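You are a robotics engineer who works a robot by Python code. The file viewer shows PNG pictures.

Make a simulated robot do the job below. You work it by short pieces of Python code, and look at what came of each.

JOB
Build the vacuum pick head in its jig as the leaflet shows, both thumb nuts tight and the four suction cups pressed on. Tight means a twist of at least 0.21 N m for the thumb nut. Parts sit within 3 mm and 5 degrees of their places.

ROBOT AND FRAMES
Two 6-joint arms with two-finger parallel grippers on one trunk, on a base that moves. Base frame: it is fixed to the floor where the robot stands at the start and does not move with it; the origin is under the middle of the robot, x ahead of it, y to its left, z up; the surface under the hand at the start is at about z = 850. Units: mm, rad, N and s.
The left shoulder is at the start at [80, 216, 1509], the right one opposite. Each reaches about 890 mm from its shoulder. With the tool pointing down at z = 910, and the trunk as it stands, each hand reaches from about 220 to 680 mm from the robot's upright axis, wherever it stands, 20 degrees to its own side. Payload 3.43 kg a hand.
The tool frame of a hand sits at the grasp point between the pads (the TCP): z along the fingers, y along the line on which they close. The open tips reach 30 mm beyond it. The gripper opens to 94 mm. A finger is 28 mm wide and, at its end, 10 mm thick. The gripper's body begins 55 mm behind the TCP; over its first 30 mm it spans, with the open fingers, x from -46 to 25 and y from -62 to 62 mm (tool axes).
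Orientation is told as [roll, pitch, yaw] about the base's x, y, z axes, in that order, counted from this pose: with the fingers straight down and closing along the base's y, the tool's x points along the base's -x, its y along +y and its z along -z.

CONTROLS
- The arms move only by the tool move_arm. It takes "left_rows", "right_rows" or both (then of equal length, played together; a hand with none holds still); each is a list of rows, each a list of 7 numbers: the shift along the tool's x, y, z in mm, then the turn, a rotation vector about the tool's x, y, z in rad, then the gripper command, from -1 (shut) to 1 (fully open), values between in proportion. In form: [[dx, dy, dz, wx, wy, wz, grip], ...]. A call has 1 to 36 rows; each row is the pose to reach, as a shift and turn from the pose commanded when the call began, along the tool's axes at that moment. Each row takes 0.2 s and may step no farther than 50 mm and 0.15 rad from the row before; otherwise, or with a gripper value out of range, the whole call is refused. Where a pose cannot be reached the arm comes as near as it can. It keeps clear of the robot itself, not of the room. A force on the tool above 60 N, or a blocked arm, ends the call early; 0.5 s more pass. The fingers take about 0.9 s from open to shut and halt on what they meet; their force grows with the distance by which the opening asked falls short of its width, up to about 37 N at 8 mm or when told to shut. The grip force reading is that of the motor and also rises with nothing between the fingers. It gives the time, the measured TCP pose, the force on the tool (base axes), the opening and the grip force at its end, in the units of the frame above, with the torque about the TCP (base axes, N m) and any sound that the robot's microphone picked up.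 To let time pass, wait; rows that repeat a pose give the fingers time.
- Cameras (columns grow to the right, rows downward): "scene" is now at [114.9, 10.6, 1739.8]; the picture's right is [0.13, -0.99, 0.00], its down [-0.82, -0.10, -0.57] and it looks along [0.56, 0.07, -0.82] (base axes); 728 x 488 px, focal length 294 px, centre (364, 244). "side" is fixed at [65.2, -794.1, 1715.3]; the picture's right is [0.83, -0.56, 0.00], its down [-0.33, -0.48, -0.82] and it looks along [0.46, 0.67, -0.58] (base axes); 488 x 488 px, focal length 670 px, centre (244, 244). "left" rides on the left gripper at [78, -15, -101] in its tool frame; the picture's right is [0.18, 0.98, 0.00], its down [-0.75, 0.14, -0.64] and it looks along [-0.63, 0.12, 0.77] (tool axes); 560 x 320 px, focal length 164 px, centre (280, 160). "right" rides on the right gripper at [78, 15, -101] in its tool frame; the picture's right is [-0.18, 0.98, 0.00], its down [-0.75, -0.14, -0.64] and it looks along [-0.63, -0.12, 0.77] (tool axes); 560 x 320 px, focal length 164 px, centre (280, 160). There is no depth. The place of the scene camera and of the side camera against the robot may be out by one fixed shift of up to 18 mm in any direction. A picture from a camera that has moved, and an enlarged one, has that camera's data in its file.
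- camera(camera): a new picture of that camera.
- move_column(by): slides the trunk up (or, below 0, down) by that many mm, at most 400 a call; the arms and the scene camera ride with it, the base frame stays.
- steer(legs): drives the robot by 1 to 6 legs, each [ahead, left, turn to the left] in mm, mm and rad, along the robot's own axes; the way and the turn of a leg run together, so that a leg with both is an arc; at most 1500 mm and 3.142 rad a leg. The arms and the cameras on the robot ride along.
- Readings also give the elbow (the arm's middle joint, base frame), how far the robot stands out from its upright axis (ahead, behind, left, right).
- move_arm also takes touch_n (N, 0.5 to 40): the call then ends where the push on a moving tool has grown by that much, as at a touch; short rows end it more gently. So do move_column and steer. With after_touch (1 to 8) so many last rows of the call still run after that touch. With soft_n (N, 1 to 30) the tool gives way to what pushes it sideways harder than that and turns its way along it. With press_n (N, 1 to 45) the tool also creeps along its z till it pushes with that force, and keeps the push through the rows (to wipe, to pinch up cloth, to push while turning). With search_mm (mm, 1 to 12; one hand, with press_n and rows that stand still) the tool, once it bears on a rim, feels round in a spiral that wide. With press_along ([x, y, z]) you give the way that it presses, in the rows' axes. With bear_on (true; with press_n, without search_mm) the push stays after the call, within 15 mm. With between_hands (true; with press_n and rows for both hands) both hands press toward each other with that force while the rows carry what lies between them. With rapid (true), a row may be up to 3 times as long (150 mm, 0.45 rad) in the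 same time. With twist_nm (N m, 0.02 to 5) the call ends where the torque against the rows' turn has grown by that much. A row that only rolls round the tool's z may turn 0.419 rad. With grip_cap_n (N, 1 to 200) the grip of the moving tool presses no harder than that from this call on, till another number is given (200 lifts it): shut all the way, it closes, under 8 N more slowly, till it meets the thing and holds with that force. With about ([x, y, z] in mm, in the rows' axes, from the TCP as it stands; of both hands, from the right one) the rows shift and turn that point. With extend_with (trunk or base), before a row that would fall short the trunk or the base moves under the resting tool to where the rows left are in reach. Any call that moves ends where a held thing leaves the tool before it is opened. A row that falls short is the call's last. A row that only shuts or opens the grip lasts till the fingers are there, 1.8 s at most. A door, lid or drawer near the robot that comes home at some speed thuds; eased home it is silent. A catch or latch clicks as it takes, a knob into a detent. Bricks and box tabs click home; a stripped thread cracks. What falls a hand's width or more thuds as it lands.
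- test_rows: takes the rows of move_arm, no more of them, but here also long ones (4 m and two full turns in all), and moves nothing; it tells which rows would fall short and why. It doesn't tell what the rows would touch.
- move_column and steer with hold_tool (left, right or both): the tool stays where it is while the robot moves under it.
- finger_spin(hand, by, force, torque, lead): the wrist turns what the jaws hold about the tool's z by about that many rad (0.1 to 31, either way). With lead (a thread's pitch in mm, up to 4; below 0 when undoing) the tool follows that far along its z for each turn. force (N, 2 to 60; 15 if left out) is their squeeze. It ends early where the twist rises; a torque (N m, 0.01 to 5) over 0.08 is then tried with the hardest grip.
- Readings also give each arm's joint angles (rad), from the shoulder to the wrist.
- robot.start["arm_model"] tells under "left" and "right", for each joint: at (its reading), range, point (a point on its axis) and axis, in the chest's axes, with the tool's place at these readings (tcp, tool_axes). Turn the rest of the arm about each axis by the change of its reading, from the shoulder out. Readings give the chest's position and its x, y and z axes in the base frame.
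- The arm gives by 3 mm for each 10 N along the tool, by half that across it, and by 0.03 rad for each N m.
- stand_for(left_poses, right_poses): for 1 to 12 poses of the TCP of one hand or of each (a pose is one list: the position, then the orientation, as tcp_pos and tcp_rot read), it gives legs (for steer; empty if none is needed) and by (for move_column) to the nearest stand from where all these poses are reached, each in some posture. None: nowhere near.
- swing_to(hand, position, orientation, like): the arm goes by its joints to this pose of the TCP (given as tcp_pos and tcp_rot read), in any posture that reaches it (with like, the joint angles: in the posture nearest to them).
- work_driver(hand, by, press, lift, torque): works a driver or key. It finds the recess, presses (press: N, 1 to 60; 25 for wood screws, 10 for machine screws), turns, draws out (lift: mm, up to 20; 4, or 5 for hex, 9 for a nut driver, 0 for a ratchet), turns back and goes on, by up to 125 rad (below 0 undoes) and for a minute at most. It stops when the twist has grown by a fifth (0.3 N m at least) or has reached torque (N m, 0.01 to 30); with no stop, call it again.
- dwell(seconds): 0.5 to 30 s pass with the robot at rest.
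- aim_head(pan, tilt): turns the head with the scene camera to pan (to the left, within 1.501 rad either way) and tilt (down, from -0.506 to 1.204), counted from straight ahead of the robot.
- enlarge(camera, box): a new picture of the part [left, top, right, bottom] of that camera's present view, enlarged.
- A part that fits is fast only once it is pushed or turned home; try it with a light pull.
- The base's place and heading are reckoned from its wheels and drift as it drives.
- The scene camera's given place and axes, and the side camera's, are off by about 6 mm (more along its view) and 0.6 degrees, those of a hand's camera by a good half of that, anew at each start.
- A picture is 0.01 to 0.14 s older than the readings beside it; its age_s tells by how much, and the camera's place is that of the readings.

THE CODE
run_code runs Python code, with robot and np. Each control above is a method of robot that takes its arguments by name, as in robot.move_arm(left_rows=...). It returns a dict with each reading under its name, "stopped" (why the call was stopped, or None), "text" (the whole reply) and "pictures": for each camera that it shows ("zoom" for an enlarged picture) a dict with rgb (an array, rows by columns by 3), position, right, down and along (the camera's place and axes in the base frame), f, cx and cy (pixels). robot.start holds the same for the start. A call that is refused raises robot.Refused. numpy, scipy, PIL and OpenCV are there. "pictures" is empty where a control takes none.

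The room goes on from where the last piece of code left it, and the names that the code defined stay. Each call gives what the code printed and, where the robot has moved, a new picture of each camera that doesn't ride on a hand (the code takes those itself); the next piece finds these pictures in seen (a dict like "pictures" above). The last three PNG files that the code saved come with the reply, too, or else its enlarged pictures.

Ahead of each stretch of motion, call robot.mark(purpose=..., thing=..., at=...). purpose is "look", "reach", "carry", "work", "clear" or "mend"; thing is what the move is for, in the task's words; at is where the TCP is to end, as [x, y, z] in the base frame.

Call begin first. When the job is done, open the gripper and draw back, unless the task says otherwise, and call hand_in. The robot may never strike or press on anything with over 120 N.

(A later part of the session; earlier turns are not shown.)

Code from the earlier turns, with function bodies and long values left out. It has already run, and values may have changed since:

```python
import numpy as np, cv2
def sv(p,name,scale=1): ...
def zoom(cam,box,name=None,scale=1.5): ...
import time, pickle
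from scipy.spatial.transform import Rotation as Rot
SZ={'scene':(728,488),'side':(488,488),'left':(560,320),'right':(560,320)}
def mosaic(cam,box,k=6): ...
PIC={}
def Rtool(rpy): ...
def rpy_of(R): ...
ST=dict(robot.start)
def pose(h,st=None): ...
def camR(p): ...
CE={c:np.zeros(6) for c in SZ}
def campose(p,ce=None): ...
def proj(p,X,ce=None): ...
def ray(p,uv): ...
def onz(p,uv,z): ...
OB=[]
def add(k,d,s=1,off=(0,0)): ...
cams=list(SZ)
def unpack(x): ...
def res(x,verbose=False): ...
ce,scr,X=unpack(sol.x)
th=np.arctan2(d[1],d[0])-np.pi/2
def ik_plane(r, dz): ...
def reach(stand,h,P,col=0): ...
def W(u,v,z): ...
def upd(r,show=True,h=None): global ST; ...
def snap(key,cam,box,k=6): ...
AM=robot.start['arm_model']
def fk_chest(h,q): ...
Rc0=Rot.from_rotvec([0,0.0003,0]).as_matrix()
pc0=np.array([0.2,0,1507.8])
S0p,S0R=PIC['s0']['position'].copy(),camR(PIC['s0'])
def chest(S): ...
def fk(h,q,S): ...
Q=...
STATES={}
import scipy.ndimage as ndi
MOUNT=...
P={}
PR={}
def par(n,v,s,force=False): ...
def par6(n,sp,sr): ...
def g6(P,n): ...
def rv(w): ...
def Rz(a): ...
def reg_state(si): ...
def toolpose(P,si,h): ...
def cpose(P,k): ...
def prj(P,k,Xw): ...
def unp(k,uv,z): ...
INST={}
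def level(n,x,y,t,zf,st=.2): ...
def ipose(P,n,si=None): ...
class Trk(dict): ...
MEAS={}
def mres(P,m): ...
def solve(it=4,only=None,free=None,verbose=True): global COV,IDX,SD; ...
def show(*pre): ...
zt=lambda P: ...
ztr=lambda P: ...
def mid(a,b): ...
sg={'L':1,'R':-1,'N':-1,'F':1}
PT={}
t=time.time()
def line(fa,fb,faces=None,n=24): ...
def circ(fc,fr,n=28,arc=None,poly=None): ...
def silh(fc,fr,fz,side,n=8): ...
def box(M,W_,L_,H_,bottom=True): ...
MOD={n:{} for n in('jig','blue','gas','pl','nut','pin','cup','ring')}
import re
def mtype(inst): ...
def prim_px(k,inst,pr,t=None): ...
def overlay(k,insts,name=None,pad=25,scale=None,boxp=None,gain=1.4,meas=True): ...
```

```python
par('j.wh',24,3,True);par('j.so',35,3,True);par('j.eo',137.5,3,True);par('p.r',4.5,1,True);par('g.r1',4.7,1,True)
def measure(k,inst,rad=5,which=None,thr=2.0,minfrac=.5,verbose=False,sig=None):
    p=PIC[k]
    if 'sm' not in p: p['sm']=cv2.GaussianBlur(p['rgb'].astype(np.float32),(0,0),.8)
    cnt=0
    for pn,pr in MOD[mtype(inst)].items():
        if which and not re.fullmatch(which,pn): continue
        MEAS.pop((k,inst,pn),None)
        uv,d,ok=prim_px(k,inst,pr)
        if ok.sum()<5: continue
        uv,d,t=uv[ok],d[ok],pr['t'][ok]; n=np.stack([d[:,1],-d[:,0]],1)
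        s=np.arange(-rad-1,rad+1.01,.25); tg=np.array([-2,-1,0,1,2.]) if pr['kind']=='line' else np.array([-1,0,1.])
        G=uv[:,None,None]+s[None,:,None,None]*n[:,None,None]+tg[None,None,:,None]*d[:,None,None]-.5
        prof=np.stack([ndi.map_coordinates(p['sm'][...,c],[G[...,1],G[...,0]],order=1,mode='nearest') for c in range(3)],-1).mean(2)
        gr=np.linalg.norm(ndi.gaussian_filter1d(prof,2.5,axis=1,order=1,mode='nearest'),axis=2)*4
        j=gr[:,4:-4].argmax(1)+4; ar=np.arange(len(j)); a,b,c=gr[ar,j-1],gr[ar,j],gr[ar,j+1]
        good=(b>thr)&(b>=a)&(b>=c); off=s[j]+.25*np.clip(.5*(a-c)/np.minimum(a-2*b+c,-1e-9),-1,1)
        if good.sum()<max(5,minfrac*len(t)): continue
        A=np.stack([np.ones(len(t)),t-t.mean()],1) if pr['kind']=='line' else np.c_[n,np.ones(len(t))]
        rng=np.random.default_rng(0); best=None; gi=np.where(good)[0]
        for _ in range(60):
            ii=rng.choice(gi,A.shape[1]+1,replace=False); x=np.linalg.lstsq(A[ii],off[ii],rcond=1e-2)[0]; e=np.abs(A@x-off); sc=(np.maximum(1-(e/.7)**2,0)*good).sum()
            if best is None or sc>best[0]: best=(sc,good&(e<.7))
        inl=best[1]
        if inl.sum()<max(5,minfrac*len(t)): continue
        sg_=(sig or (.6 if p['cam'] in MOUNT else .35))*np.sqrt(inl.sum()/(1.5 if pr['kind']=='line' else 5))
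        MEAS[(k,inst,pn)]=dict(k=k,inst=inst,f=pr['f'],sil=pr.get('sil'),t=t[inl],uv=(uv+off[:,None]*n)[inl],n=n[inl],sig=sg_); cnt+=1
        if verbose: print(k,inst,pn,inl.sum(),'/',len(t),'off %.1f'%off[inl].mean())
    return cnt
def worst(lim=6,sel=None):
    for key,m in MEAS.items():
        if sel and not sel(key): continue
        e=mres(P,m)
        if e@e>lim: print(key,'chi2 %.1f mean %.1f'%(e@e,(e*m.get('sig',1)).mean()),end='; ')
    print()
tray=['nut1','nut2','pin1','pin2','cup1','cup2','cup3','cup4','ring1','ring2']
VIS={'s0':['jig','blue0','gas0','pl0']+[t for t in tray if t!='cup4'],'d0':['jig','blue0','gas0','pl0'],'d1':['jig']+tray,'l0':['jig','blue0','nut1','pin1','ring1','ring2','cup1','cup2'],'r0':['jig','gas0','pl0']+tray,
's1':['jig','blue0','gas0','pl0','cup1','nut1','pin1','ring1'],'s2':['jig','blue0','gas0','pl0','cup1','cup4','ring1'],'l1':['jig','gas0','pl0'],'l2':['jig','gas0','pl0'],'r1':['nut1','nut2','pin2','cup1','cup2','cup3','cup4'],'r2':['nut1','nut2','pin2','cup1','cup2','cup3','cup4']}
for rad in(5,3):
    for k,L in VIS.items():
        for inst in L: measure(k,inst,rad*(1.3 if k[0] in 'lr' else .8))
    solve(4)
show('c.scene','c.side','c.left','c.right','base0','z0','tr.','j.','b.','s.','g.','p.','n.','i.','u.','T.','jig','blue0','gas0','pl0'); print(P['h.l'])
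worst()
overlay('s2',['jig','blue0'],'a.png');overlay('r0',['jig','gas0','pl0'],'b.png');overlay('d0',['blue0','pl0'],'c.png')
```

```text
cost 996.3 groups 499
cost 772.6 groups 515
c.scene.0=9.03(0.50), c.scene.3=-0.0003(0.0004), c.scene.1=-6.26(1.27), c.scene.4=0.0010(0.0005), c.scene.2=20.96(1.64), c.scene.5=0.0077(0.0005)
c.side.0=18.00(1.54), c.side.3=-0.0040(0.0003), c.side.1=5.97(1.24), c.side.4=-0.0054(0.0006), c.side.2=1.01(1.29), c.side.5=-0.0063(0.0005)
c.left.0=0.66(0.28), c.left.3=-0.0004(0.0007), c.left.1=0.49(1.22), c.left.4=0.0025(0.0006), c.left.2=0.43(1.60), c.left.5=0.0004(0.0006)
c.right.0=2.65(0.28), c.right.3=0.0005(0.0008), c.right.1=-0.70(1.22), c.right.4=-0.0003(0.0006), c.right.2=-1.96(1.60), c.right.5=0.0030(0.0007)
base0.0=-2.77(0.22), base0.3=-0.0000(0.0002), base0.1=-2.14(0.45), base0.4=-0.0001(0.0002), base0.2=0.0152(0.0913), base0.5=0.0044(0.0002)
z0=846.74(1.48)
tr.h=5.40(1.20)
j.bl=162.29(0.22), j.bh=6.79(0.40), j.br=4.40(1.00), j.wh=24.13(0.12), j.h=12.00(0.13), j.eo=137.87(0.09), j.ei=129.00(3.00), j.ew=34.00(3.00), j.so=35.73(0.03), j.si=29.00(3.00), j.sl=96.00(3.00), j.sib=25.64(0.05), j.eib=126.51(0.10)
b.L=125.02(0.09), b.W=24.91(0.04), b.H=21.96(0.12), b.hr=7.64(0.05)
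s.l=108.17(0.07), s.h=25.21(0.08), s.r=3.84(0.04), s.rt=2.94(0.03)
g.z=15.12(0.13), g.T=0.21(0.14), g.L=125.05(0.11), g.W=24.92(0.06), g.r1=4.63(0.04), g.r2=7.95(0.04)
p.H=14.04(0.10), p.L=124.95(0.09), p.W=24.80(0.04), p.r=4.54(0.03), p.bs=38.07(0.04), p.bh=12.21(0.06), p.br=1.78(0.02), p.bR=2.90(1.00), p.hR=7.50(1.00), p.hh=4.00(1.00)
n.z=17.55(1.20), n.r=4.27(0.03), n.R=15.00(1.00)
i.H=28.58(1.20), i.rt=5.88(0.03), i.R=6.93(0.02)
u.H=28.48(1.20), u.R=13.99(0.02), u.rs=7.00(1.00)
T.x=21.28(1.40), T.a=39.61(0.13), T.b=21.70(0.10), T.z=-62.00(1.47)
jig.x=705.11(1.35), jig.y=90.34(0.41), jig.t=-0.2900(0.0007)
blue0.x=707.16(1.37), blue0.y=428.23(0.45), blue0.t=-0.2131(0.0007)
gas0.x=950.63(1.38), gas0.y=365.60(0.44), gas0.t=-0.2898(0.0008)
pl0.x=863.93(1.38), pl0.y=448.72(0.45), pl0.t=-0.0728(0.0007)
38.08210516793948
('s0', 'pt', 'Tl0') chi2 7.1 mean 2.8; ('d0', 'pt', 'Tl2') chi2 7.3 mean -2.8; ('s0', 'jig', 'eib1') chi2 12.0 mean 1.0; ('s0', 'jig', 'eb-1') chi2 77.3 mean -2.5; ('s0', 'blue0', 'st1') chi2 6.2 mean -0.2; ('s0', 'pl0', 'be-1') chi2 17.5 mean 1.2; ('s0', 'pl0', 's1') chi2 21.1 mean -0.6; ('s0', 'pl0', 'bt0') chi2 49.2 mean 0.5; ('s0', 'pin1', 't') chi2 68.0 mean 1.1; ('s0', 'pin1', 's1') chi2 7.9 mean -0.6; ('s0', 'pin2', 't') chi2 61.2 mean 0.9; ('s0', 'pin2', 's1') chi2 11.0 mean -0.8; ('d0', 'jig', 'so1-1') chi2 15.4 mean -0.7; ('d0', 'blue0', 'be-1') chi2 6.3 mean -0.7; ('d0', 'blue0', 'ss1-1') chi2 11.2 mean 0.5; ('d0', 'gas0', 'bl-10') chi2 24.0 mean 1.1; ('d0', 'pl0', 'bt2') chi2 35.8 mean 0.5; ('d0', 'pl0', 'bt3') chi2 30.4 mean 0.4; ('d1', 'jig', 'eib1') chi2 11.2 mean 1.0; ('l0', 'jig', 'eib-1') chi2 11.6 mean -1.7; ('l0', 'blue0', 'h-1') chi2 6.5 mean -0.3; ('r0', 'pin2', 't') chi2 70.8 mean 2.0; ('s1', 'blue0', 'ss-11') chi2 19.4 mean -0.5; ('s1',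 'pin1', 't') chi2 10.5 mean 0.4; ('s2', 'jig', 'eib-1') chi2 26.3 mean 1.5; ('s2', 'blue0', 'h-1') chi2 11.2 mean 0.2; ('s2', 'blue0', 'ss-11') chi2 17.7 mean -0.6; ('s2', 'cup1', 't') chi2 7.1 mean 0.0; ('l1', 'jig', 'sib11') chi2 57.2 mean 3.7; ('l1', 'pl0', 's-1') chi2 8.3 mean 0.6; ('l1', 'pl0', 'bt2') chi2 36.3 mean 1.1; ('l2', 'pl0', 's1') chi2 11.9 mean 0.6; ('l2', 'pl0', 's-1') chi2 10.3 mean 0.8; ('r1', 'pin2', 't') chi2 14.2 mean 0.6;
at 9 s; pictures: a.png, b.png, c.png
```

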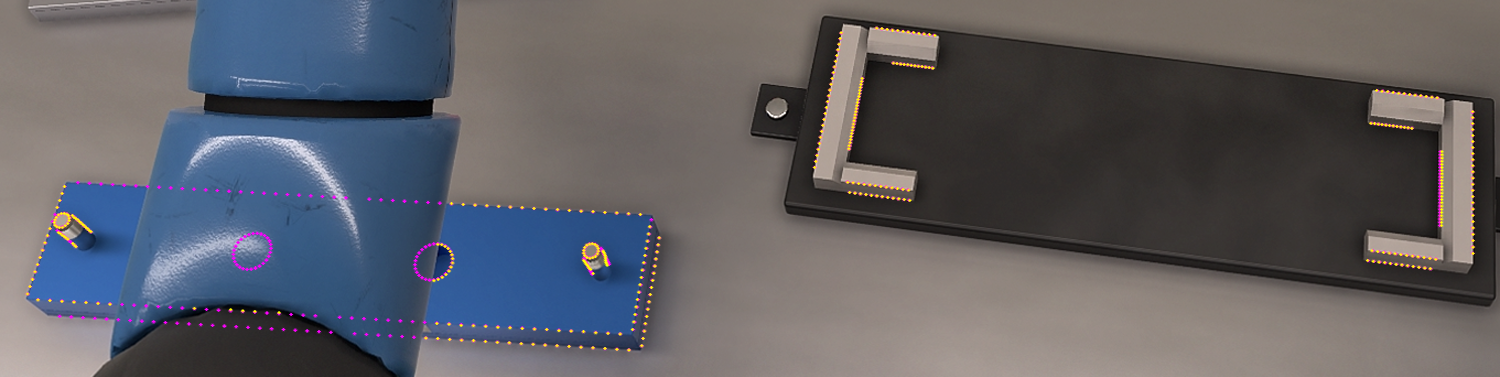

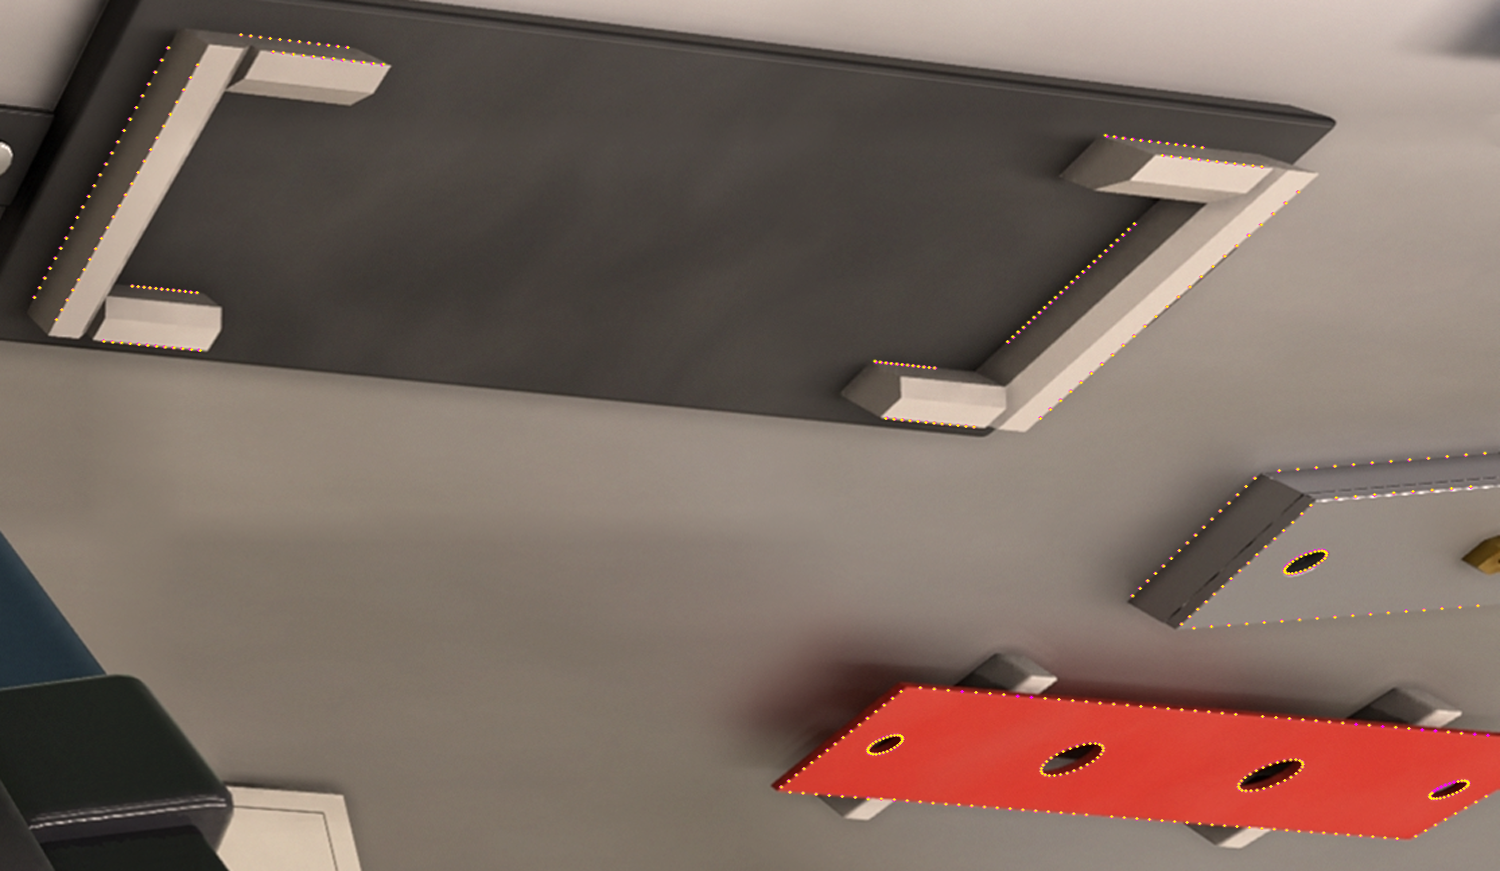

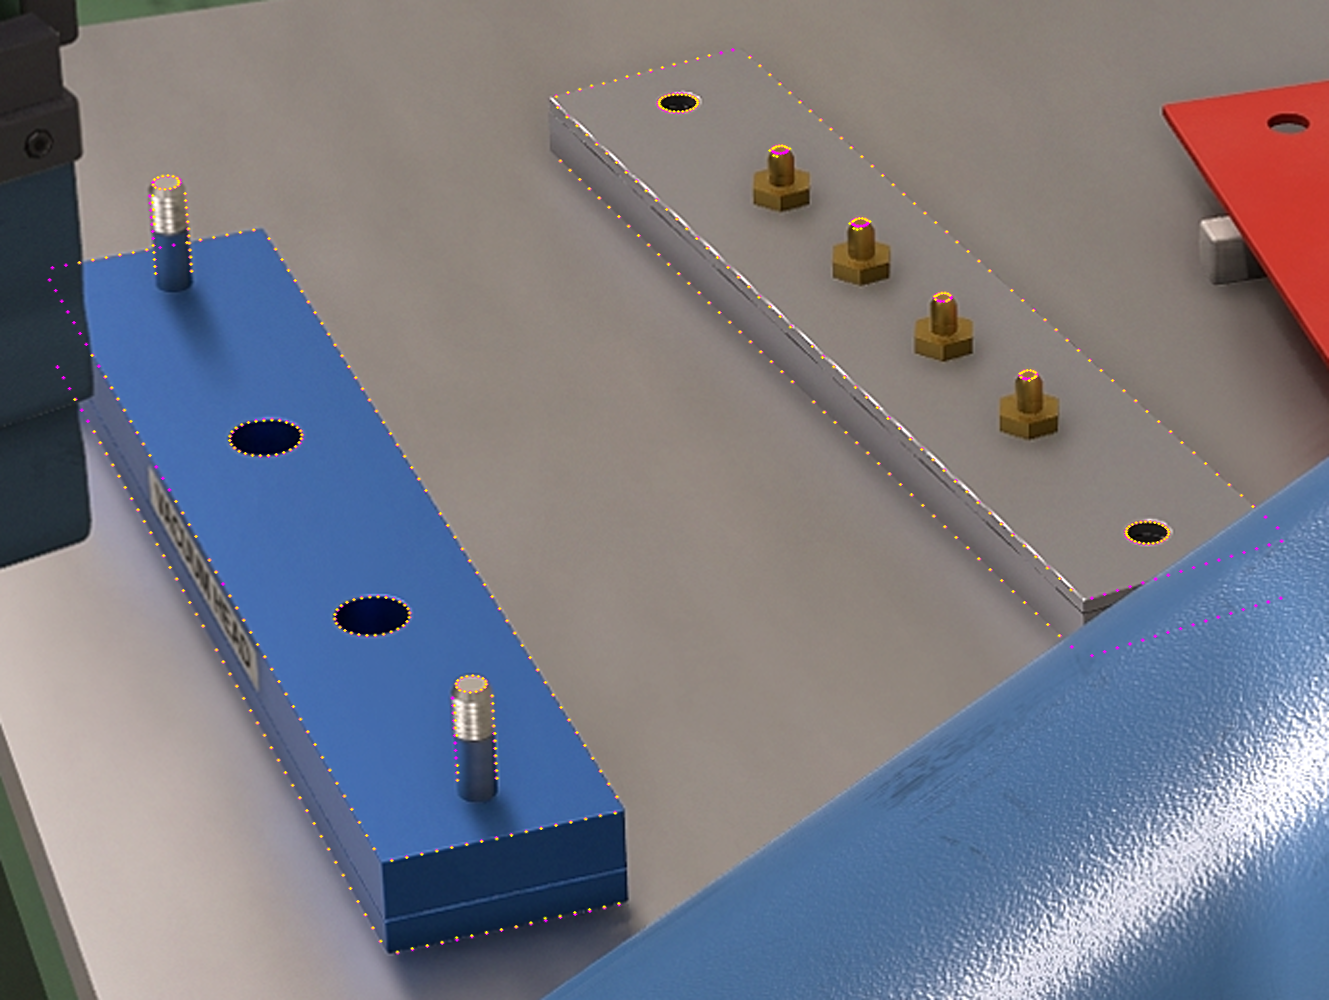

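```python
def tool_ray(k,uv,h):
    p=PIC[k]; c,R=cpose(P,k); d=R@np.array([(uv[0]-p['cx'])/p['f'],(uv[1]-p['cy'])/p['f'],1]); t,Rt=toolpose(P,p['si'],h); return Rt.T@(c-t),Rt.T@d
def on_y(k,uv,h,y): c,d=tool_ray(k,uv,h); return c+d*(y-c[1])/d[1]
for uv in [(950,303),(951,360),(952,422),(940,455)]: print('L -',on_y('l0',np.array(uv)/.7,'left',-47))
for uv in [(1396,383),(1376,430),(1356,479),(1366,515)]: print('L +',on_y('l0',np.array(uv)/.7,'left',47))
for uv in [(353,348),(375,395),(396,441),(386,478)]: print('R -',on_y('r0',np.array(uv)/.7,'right',-47))
for uv in [(791,270),(791,330),(791,388),(803,420)]: print('R +',on_y('r0',np.array(uv)/.7,'right',47))
sv(PIC['d2']['rgb'][760:1330,900:1330],'a.png',2)
sv(PIC['r2']['rgb'][640:1200,1100:1600],'b.png',2)
sv(PIC['d1']['rgb'][1500:2200,560:1000],'c.png',1.6)
```

```text
L - [ 12.553 -47.     28.252]
L - [  0.038 -47.     28.025]
L - [-15.252 -47.     27.673]
L - [-16.747 -47.     17.294]
L + [10.755 47.    30.375]
L + [-1.313 47.    29.882]
L + [-14.868  47.     28.889]
L + [-15.555  47.     16.551]
R - [ 11.333 -47.     30.12 ]
R - [ -1.317 -47.     30.12 ]
R - [-14.853 -47.     29.863]
R - [-15.833 -47.     17.332]
R + [12.629 47.    28.343]
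R + [-1.137 47.    28.413]
R + [-16.208  47.     28.491]
R + [-16.858  47.     17.174]
at 9 s; pictures: a.png, b.png, c.png
```

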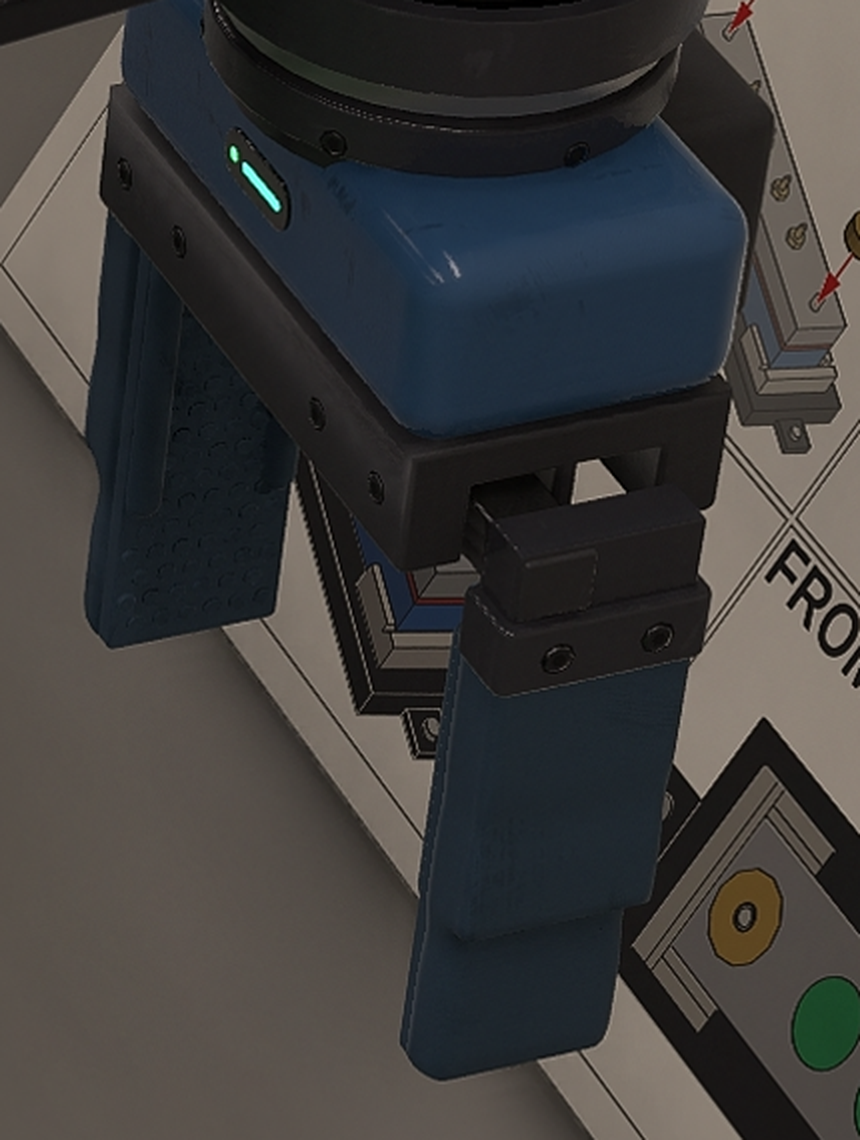

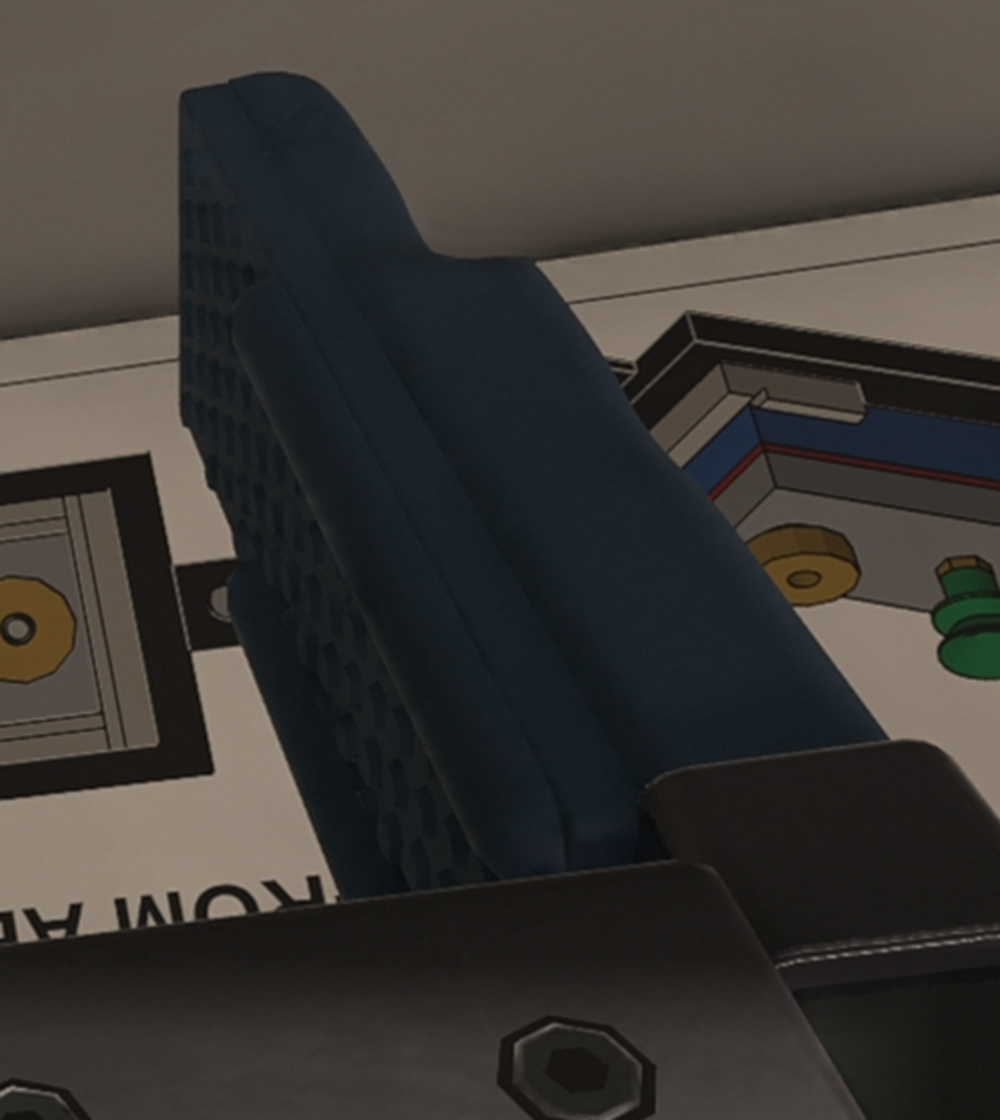

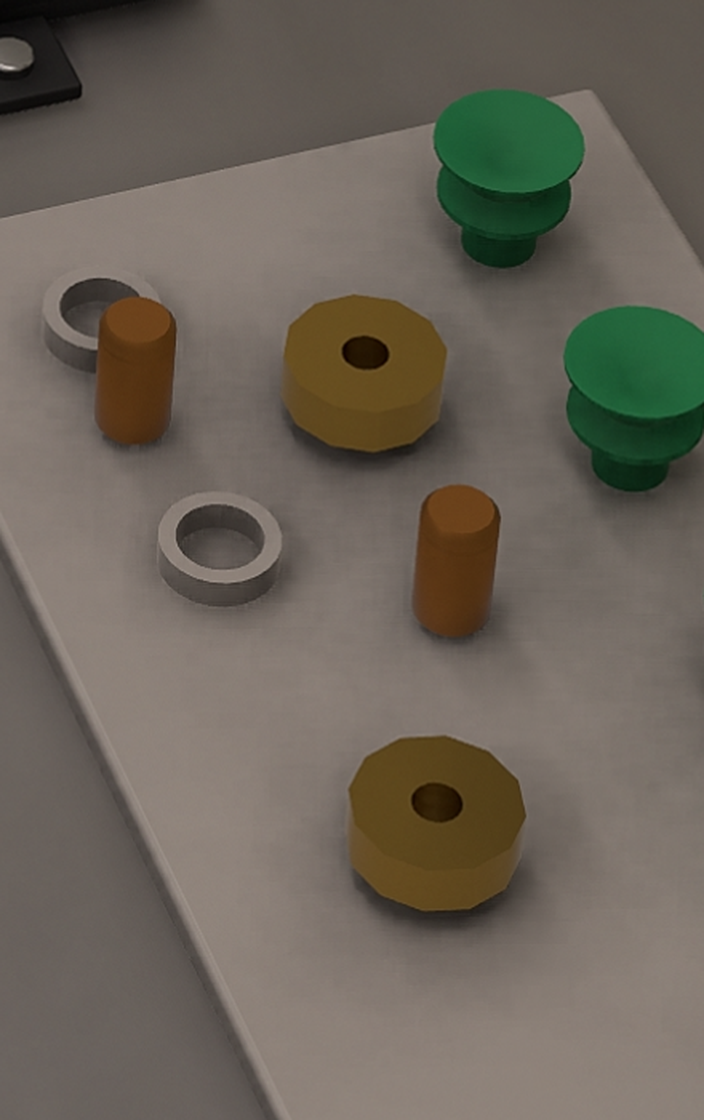

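```python
par('F.z',30,.4);par('F.dy',0,.6);par('F.sx',7,1);par('F.sy',16,3);par('F.sz',-45,5);par('F.x',13.5,1)
for h,T_ in(('left','Tl'),('right','Tr')):
    MOD['f'+h]={f'tip{s}':line(lambda P,s=s:(-11,s*(47+P['F.dy']),P['F.z']),lambda P,s=s:(11,s*(47+P['F.dy']),P['F.z']),[(0,-s,0)],16) for s in(1,-1)}
    INST['f'+h]=('tool',h)
def addpt(k,inst,name,f,uv,sig): MEAS[(k,'pt',name)]=dict(k=k,inst=inst,f=lambda P,t,f=f:np.array([f(P)]),t=None,uv=np.array(uv,float)[None],n=None,sig=sig)
for k,inst,a,b in[('d0','Tr',(1451.5,985.5),(1501.5,960.5)),('d0','Tl',(252.5,158.5),(296.5,144.5)),('d2','Tr',(900+557.5/2,760+659/2),(900+657.5/2,760+637/2)),('d2','Tl',(246.3/.6,188.3/.6),(270.5/.6,185.2/.6))]:
    for s,uv in((1,a),(-1,b)): addpt(k,inst,f'{inst}fs{s}',lambda P,s=s:(s*P['F.sx'],-47-P['F.sy'],P['F.sz']),uv,1.2)
for n,uv in dict(Tr3=(125,172),Tr2=(179.5,241.5),Tr1=(317.5,413),Tr0=(376,487)).items(): addpt('d2','Tr',n,PT[n][1],np.array(uv)/2+(900,760),1)
par('g.T',3,.01,True)
for key in [k for k in MEAS if k[1]=='gas0' and k[2][0]=='b']: del MEAS[key]
for pn in [n for n in MOD['gas'] if n[0]=='b']: del MOD['gas'][pn]
solve(3)
for k,i in(('l2','fleft'),('r2','fright'),('d0','fleft'),('d0','fright'),('d2','fleft'),('d2','fright')): measure(k,i,9 if k[0]!='d' else 4,verbose=True)
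solve(4)
show('c.left','c.right','z0','F.','T.','jig','blue0')

def pose_now():
    """fresh state: FK poses of both hands"""
    S=robot.camera(camera='scene')['pictures']['scene']
    si=max(STATES)+1; prev=STATES[si-1]; STATES[si]={}
    for h in AM:
        q=list(ST[h+'_joint angles']); c=robot.camera(camera=h)['pictures'][h]
        STATES[si][h]=dict(fk=fk(h,q,S),rd=pose(h),hc=(np.array(c['position']),camR(c)),q=q,grip=ST[h+'_grip_width'],F=np.array(ST[h+'_wrist_force']))
        if q==prev[h]['q']: STATES[si][h]['id']=prev[h]['id']
    STATES[si]['S']=S['position']; reg_state(si)
    global SI; SI=si
    return si
SI=2
def cur(h): return toolpose(P,SI,h)
def rep(h):
    s=STATES[SI][h]; p,R=cur(h); pf,Rf=s['fk']
    print(f'[{SI}]',h,'tcp',p.round(2),'rpy',np.array2string(rpy_of(R),precision=4),'| rd-fk',(s['rd'][0]-pf).round(1),'cam-fk',(s['hc'][0]-pf-Rf@MOUNT[h][0]).round(1),(Rot.from_matrix(s['hc'][1]@(Rf@MOUNT[h][1]).T).as_rotvec()*1e3).round(1),'S',STATES[SI]['S'])
    print('    F',ST[h+'_wrist_force'],'T',ST[h+'_torque'],'grip',ST[h+'_grip_width'],ST[h+'_gripper_force'],'q',s['q'])
def G(w): return float(np.clip(2*w/94-1,-1,1))
def Rdown(yaw): return Rtool([0,0,yaw])
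def rows_for(h,poses,grips):
    p0,R0=cur(h)
    return [[float(v) for v in np.r_[R0.T@(np.array(p)-p0),Rot.from_matrix(R0.T@R).as_rotvec(),g]] for (p,R),g in zip(poses,grips)]
def plan(h,way,R1,g0,g1=None,vmax=42,wmax=.135,rot=(0,1),gspan=(0,.6),rad=35,acc=12,nmin=3):
    """polyline with rounded corners, eased speed; the turn is spread over the part rot of the way"""
    p0,R0=cur(h); pts=[p0]+[np.array(w,float) for w in way]; C=[pts[0]]
    for i in range(1,len(pts)-1):
        a,b,c=pts[i-1:i+2]; la,lc=np.linalg.norm(a-b),np.linalg.norm(c-b)
        ra=min(rad,la*.5); rc=min(rad,lc*.5); A=b+(a-b)/la*ra; B=b+(c-b)/lc*rc
        C+=[(1-t)**2*A+2*t*(1-t)*b+t*t*B for t in np.linspace(0,1,15)]
    C=np.array(C+[pts[-1]]); s=np.r_[0,np.cumsum(np.linalg.norm(np.diff(C,axis=0),axis=1)+1e-9)]; L=s[-1]
    w=Rot.from_matrix(R1@R0.T).as_rotvec(); ang=np.linalg.norm(w)
    u=np.linspace(0,1,801); ru=np.clip((u-rot[0])/(rot[1]-rot[0]),0,1)
    if rot!=(0,1): ru=ndi.gaussian_filter1d(np.pad(ru,100,mode='reflect',reflect_type='odd'),20)[100:-100]; ru=(ru-ru[0])/(ru[-1]-ru[0])
    v=np.minimum(vmax/L,wmax/(ang*np.gradient(ru,u)+1e-9)); a=min(acc/L,.06/(ang+1e-9)); v[0]=v[-1]=0; du=u[1]
    for i in range(1,801): v[i]=min(v[i],np.sqrt(v[i-1]**2+2*a*du))
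    for i in range(799,-1,-1): v[i]=min(v[i],np.sqrt(v[i+1]**2+2*a*du))
    T=np.r_[0,np.cumsum(2*du/(v[1:]+v[:-1]))]; n=max(int(np.ceil(T[-1])),nmin)
    uu=np.interp(np.arange(1,n+1)/n*T[-1],T,u); g1=g0 if g1 is None else g1
    poses=[(np.array([np.interp(x*L,s,C[:,j]) for j in range(3)]),rv(w*np.interp(x,u,ru))@R0) for x in uu]
    return rows_for(h,poses,[g0+(g1-g0)*np.clip((x-gspan[0])/(gspan[1]-gspan[0]),0,1) for x in uu])
STD=('time','left_','right_','trunk travel','robot x','stands out','chest ','head pan','stops so far')
def after(r,h):
    upd(r,False); pose_now(); rep(h)
    for l in r['text'].split('\n'):
        if not l.startswith(STD) or 'mean' in l: print('    >>',l)
    return r
def run(h,rows,**kw): return after(robot.move_arm(**{h+'_rows':rows},**kw),h)
def mark(purpose,thing,at): robot.mark(purpose=purpose,thing=thing,at=[round(float(v),1) for v in at])
def test(h,rows): print(len(rows),'rows:',robot.test_rows(**{h+'_rows':rows})['text'])
Z=np.array([0,0,1.])
o,R=ipose(P,'blue0'); pre=o+Z*72
rows=plan('left',[pre],Rdown(P['blue0.t']-np.pi/2),1,G(70)); test('left',rows); print(np.round(rows,2))
```

```text
cost 761.4 groups 512
l2 fleft tip1 16 / 16 off -1.0
l2 fleft tip-1 16 / 16 off 2.5
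r2 fright tip1 16 / 16 off -2.3
r2 fright tip-1 16 / 16 off 0.5
d0 fleft tip1 16 / 16 off 3.1
d0 fright tip1 14 / 16 off 3.6
d2 fleft tip1 16 / 16 off 2.3
d2 fright tip1 16 / 16 off 3.3
cost 766.2 groups 520
c.left.0=1.11(0.11), c.left.3=0.0000(0.0007), c.left.1=-0.02(0.38), c.left.4=0.0024(0.0005), c.left.2=-2.59(0.40), c.left.5=0.0002(0.0005)
c.right.0=2.18(0.10), c.right.3=0.0006(0.0008), c.right.1=-1.22(0.39), c.right.4=0.0003(0.0005), c.right.2=-5.08(0.42), c.right.5=0.0031(0.0006)
z0=848.82(0.44)
F.z=30.14(0.38), F.dy=0.85(0.07), F.sx=7.52(0.13), F.sy=16.85(0.53), F.sz=-48.98(0.59), F.x=13.50(1.00)
T.x=23.83(0.37), T.a=39.53(0.11), T.b=21.66(0.09), T.z=-64.11(0.41)
jig.x=702.75(0.37), jig.y=91.00(0.17), jig.t=-0.2897(0.0006)
blue0.x=704.75(0.41), blue0.y=428.77(0.23), blue0.t=-0.2129(0.0006)
14 rows: every row is in reach
[[  3.03   1.08   1.49  -0.     0.     0.03   0.98]
 [ 12.12   4.31   5.96  -0.     0.     0.11   0.94]
 [ 25.96   9.24  12.77  -0.     0.     0.24   0.87]
 [ 40.16  14.3   19.76  -0.     0.     0.37   0.79]
 [ 54.35  19.35  26.75  -0.     0.     0.5    0.72]
 [ 68.55  24.41  33.73  -0.     0.     0.63   0.65]
 [ 82.75  29.46  40.72  -0.     0.     0.76   0.57]
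 [ 96.95  34.52  47.71  -0.     0.     0.88   0.5 ]
 [111.15  39.57  54.69  -0.     0.     1.01   0.49]
 [125.35  44.62  61.68  -0.     0.     1.14   0.49]
 [139.54  49.68  68.67  -0.     0.     1.27   0.49]
 [153.38  54.61  75.48  -0.     0.     1.4    0.49]
 [162.47  57.84  79.95  -0.     0.     1.48   0.49]
 [165.5   58.92  81.44  -0.     0.     1.51   0.49]]
at 9 s; pictures: scene, side
```

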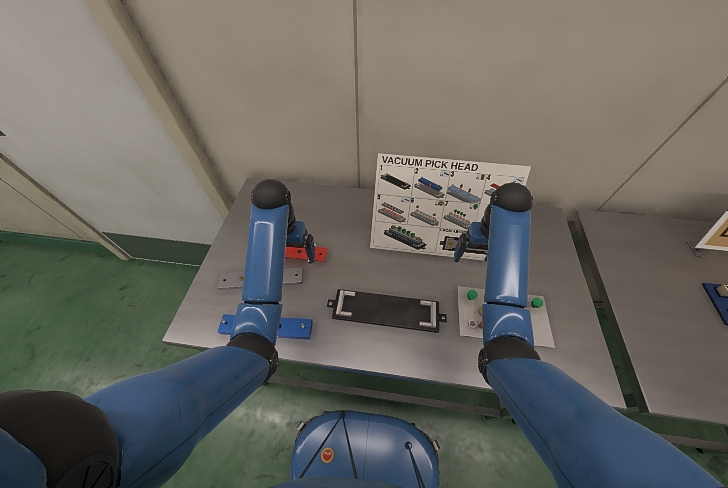

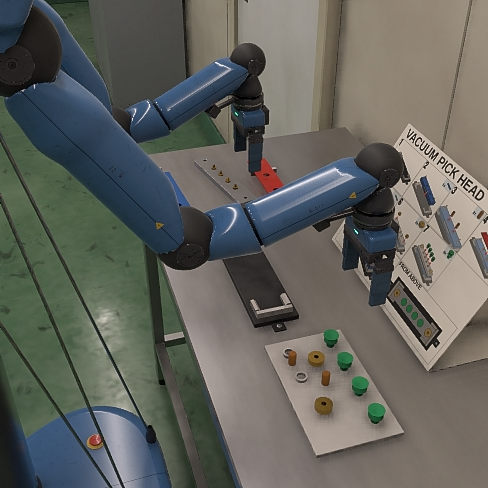

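```python
def boxof(cam,pts,pad=6):
    """box in the plain picture round world points"""
    b=robot.camera(camera=cam)['pictures'][cam]; PIC['_']=dict(b,cam=cam,si=SI)
    c,R=cpose(P,'_'); pts=np.array(pts); pts=pts[((pts-c)@R)[:,2]>15]
    uv=prj(P,'_',pts); W_,H=SZ[cam]; del PIC['_']
    return [max(uv[:,0].min()-pad,0),max(uv[:,1].min()-pad,0),min(uv[:,0].max()+pad,W_),min(uv[:,1].max()+pad,H)]
EXT={'jig':(45,150,26),'blue':(26,126,48),'gas':(26,126,4),'pl':(26,126,28),'nut':(16,16,18),'pin':(8,8,29),'cup':(15,15,29),'ring':(12,12,8)}
def corners(inst):
    o,R=ipose(P,inst,SI); e=EXT[mtype(inst)]
    return [o+R@np.array([a*e[0],b*e[1],c*e[2]]) for a in(-1,1) for b in np.linspace(-1,1,7) for c in(0,1)]
def shot(cam,insts=(),box=None,extra=(),pad=6):
    k={'scene':'s','side':'d','left':'l','right':'r'}[cam]+str(SI)
    while k in PIC: k+='b'
    box=box or boxof(cam,[c for i in insts for c in corners(i)]+list(extra),pad)
    PIC[k]=mosaic(cam,box); PIC[k]['si']=SI; return k
def handpts(h): p,R=cur(h); return [p+R@np.array([a*28,b*70,c]) for a in(-1,1) for b in(-1,1) for c in(-75,32)]
mark('reach','blue body',pre)
r=run('left',rows); print('target',pre,P['blue0.t']-np.pi/2)
kl=shot('left',box=[0,0,460,200]); kd=shot('side',['blue0'],extra=handpts('left')); ks=shot('scene',['blue0','gas0','pl0'])
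overlay(kl,['blue0','pl0'],'a.png',boxp=[0,0,2760,1200]);overlay(kd,['blue0'],'b.png',pad=500);overlay(ks,['blue0','gas0','pl0'],'c.png')
```

```text
[3] left tcp [705.08 429.96 920.45] rpy [-0.0014 -0.0024 -1.7831] | rd-fk [ 0.1  0.3 -0.1] cam-fk [ 1.6 -1.4 -0.4] [ 1.7 -0.3  0.6] S [ 382.   210.9 1669.4]
    F [-0.2, 0.1, 0.4] T [0.0, 0.0, 0.0] grip 70.8 0.0 q [0.314, -0.138, 0.0, 1.988, 0.002, -1.852, -1.824]
    >> left joints allow a turn about the tool's z of: [1.047, -4.712]
target [704.745 428.766 920.817] -1.7836640515672115
at 12 s; pictures: scene, side, a.png, b.png, c.png
```

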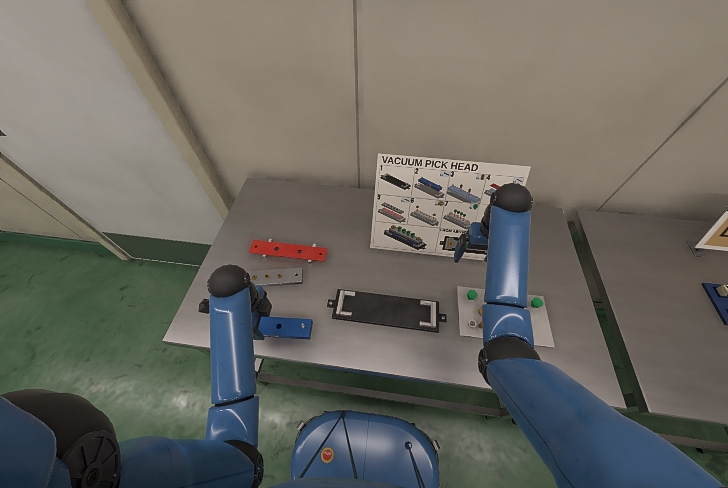

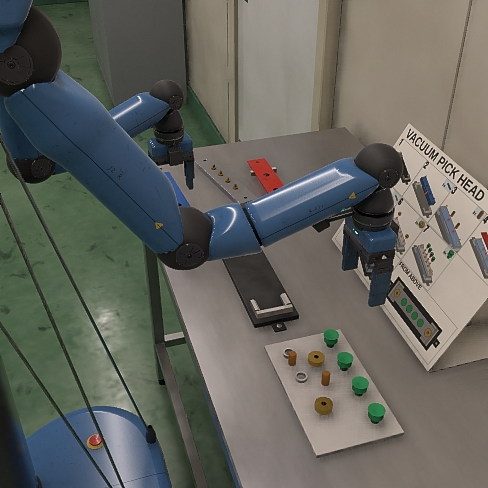

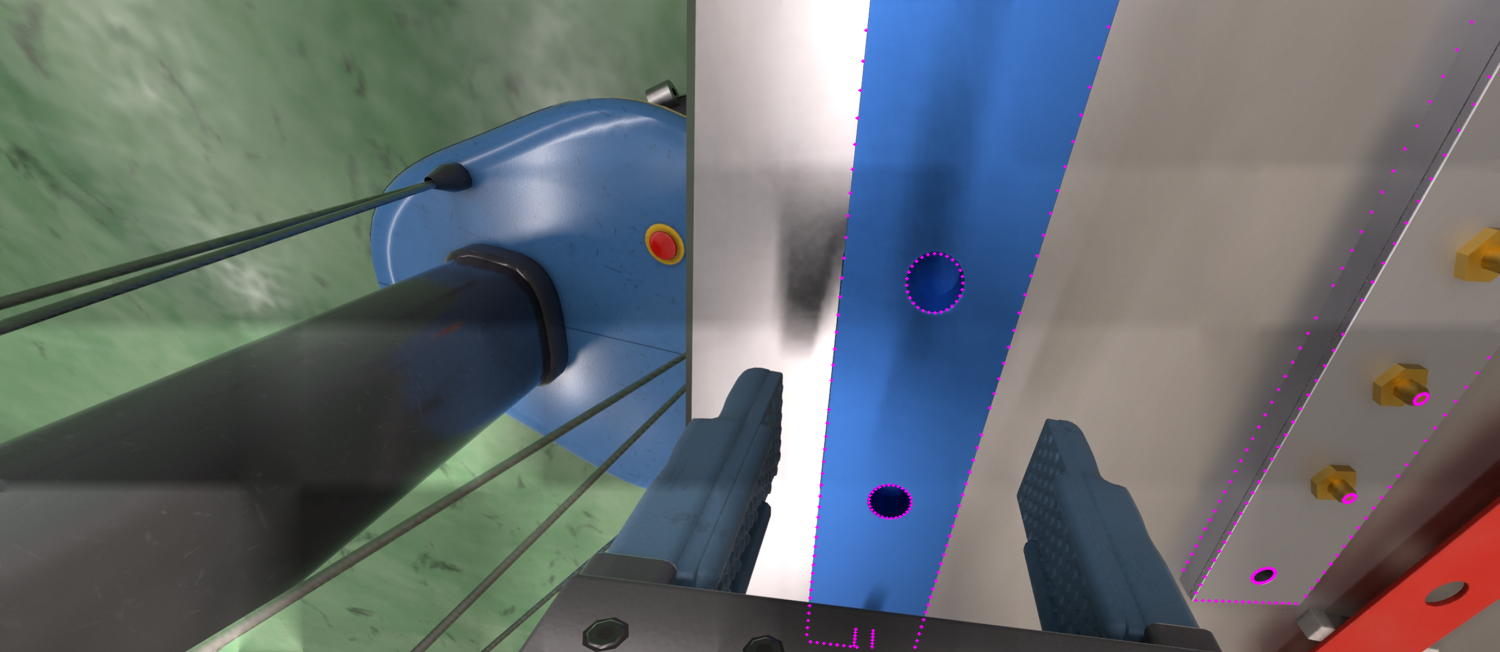

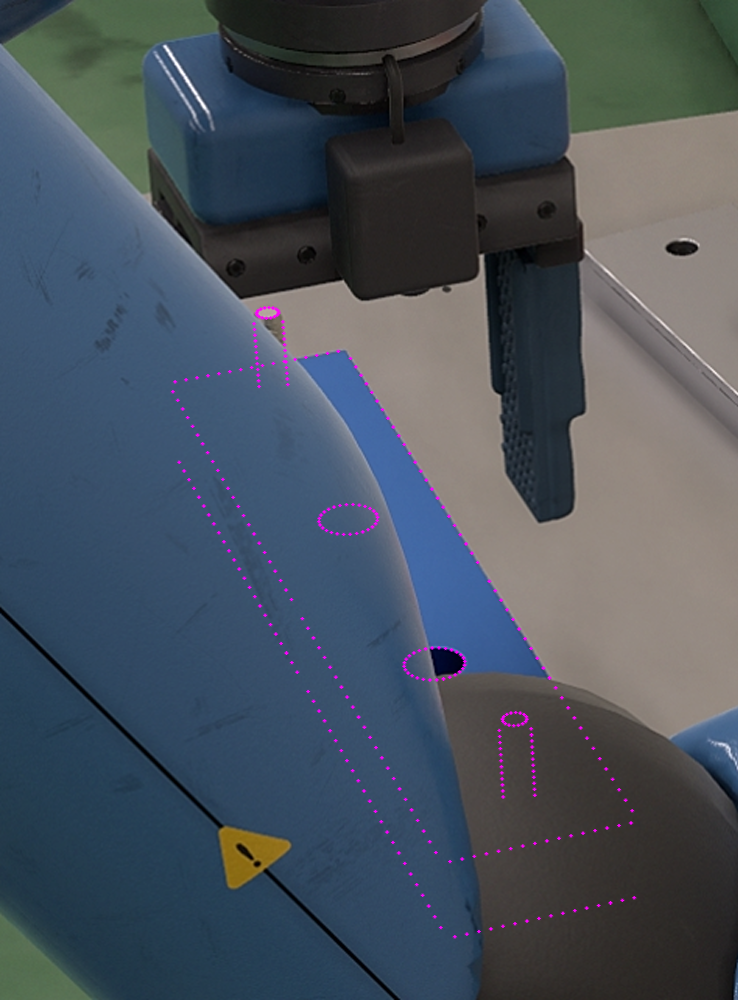

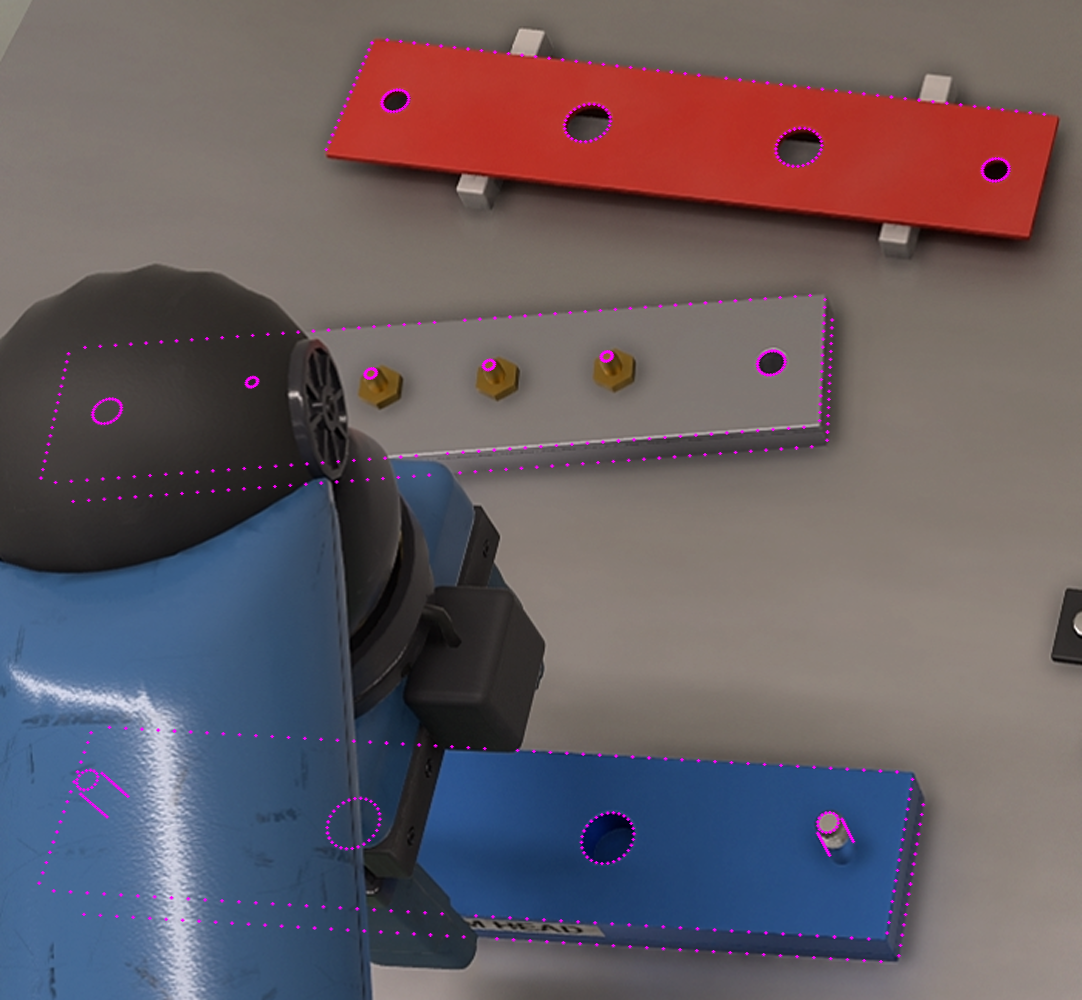

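```python
for rad in (8,4):
    measure(kl,'blue0',rad,'tl.*|h.*');measure(kl,'pl0',rad,'t.*|s.*|bt.*')
    for i in('blue0','gas0','pl0'): measure(ks,i,3)
    solve(2)
show('c.left','z0','blue0','h.left.3'); worst(sel=lambda k:k[0] in(kl,ks)); rep('left')
o,R=ipose(P,'blue0'); g=o+Z*34.5
mark('reach','blue body',g)
rows=plan('left',[g],Rdown(P['blue0.t']-np.pi/2),G(70)); rows.append(rows[-1][:6]+[-1])
r=run('left',rows); print(g)
```

```text
cost 886.5 groups 557
cost 869.4 groups 557
c.left.0=1.06(0.10), c.left.3=0.0002(0.0005), c.left.1=0.01(0.32), c.left.4=0.0028(0.0005), c.left.2=-2.53(0.35), c.left.5=0.0000(0.0005)
z0=848.85(0.43)
blue0.x=704.81(0.19), blue0.y=428.97(0.19), blue0.t=-0.2131(0.0006)
h.left.3.0=0.06(0.21), h.left.3.3=0.0000(0.0005), h.left.3.1=-0.15(0.19), h.left.3.4=0.0002(0.0005), h.left.3.2=-0.42(0.15), h.left.3.5=0.0012(0.0004)
('l3', 'blue0', 'h1') chi2 9.9 mean 0.7; ('s3', 'blue0', 'ss-11') chi2 11.5 mean -0.3; ('s3', 'blue0', 'ss-1-1') chi2 24.0 mean 0.7; ('s3', 'pl0', 'bt0') chi2 6.1 mean -0.2; ('s3', 'pl0', 'bt1') chi2 7.8 mean -0.2; ('s3', 'pl0', 'bt2') chi2 6.1 mean -0.2; 
[3] left tcp [705.15 429.81 920.03] rpy [-0.0016 -0.0024 -1.7819] | rd-fk [ 0.1  0.3 -0.1] cam-fk [ 1.6 -1.4 -0.4] [ 1.7 -0.3  0.6] S [ 382.   210.9 1669.4]
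    F [-0.2, 0.1, 0.4] T [0.0, 0.0, 0.0] grip 70.8 0.0 q [0.314, -0.138, 0.0, 1.988, 0.002, -1.852, -1.824]
[4] left tcp [705.16 429.8  883.11] rpy [-0.0028 -0.0008 -1.7875] | rd-fk [-0.1 -0.1  0.5] cam-fk [ 1.4  1.1 -0.6] [ 0.7  0.6 -0.5] S [ 382.   210.9 1669.4]
    F [-0.9, 1.0, 1.5] T [-0.13, -0.14, 0.06] grip 49.7 37.2 q [0.312, -0.148, 0.0, 1.88, 0.0, -1.735, -1.827]
    >> left joints allow a turn about the tool's z of: [1.047, -4.712]
[704.808 428.966 883.348]
at 14 s; pictures: scene, side
```

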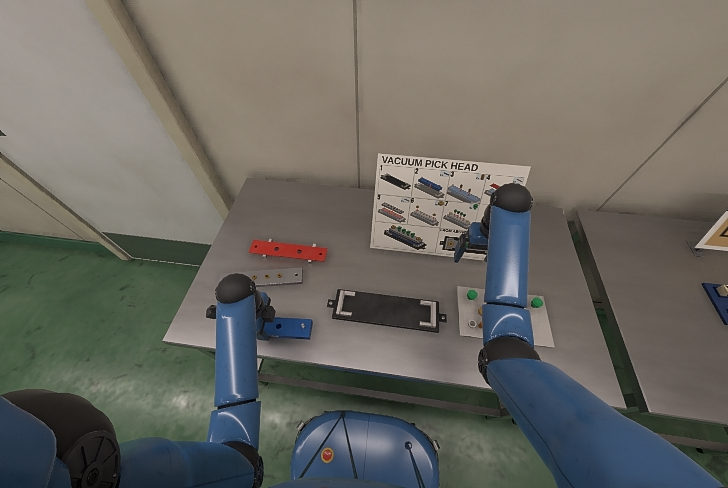

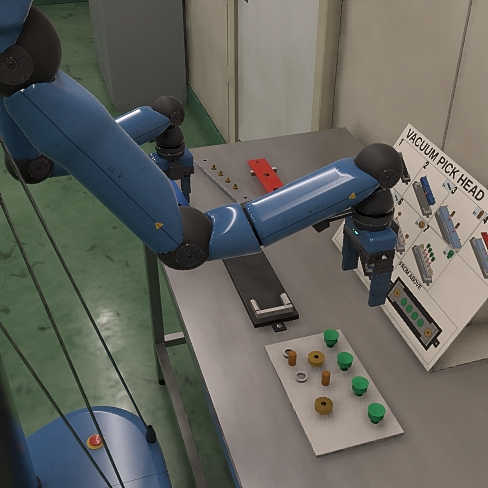

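```python
def hold(n,src,h,sp=1.5,sr=.02):
    o,R=ipose(P,src,SI); t,Rt=cur(h); INST[n]=('held',h,Rt.T@(o-t),Rt.T@R); par6(n,sp,sr)
def tcp_for(n,o,R):
    I=INST[n]; e=g6(P,n); p=I[2]+e[:3]; Rr=rv(e[3:])@I[3]; Rt=R@Rr.T; return o-Rt@p,Rt
def rel(a,b):
    oa,Ra=ipose(P,a,SI); ob,Rb=ipose(P,b,SI); d=Rb.T@(oa-ob); w=Rot.from_matrix(Rb.T@Ra).as_rotvec()
    print(f'{a} in {b}:',d.round(2),'mrad',(w*1e3).round(1)); return d,w
hold('blue1','blue0','left')
oj,Rj=ipose(P,'jig'); p1,R1=tcp_for('blue1',oj+Z*33,Rj); p0,_=cur('left')
rows=plan('left',[p0+Z*58,p1+Z*25,p1],R1,-1,rot=(.15,.85),vmax=38,acc=10)
mark('carry','blue body',p1)
r=run('left',rows)
kl=shot('left',box=[170,0,400,200]); kd=shot('side',['jig','blue1'],extra=handpts('left')); ks=shot('scene',['blue1','jig'])
overlay(kl,['blue1'],'a.png',pad=500);overlay(kd,['blue1','jig'],'b.png',pad=100);overlay(ks,['blue1','jig'],'c.png')
```

```text
[5] left tcp [703.18  90.56 916.18] rpy [-0.0034  0.0053 -1.8609] | rd-fk [-0.4 -0.9 -0.4] cam-fk [1.2 0.8 0.1] [0.9 1.2 0.3] S [ 383.1  210.4 1669.3]
    F [-0.2, -0.1, -6.2] T [0.02, -0.01, 0.01] grip 49.7 37.4 q [-0.559, 0.25, 0.0, 1.518, -0.003, -1.773, -1.03]
    >> left joints allow a turn about the tool's z of: [1.92, -4.014]
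at 18 s; pictures: scene, side, a.png, b.png, c.png
```

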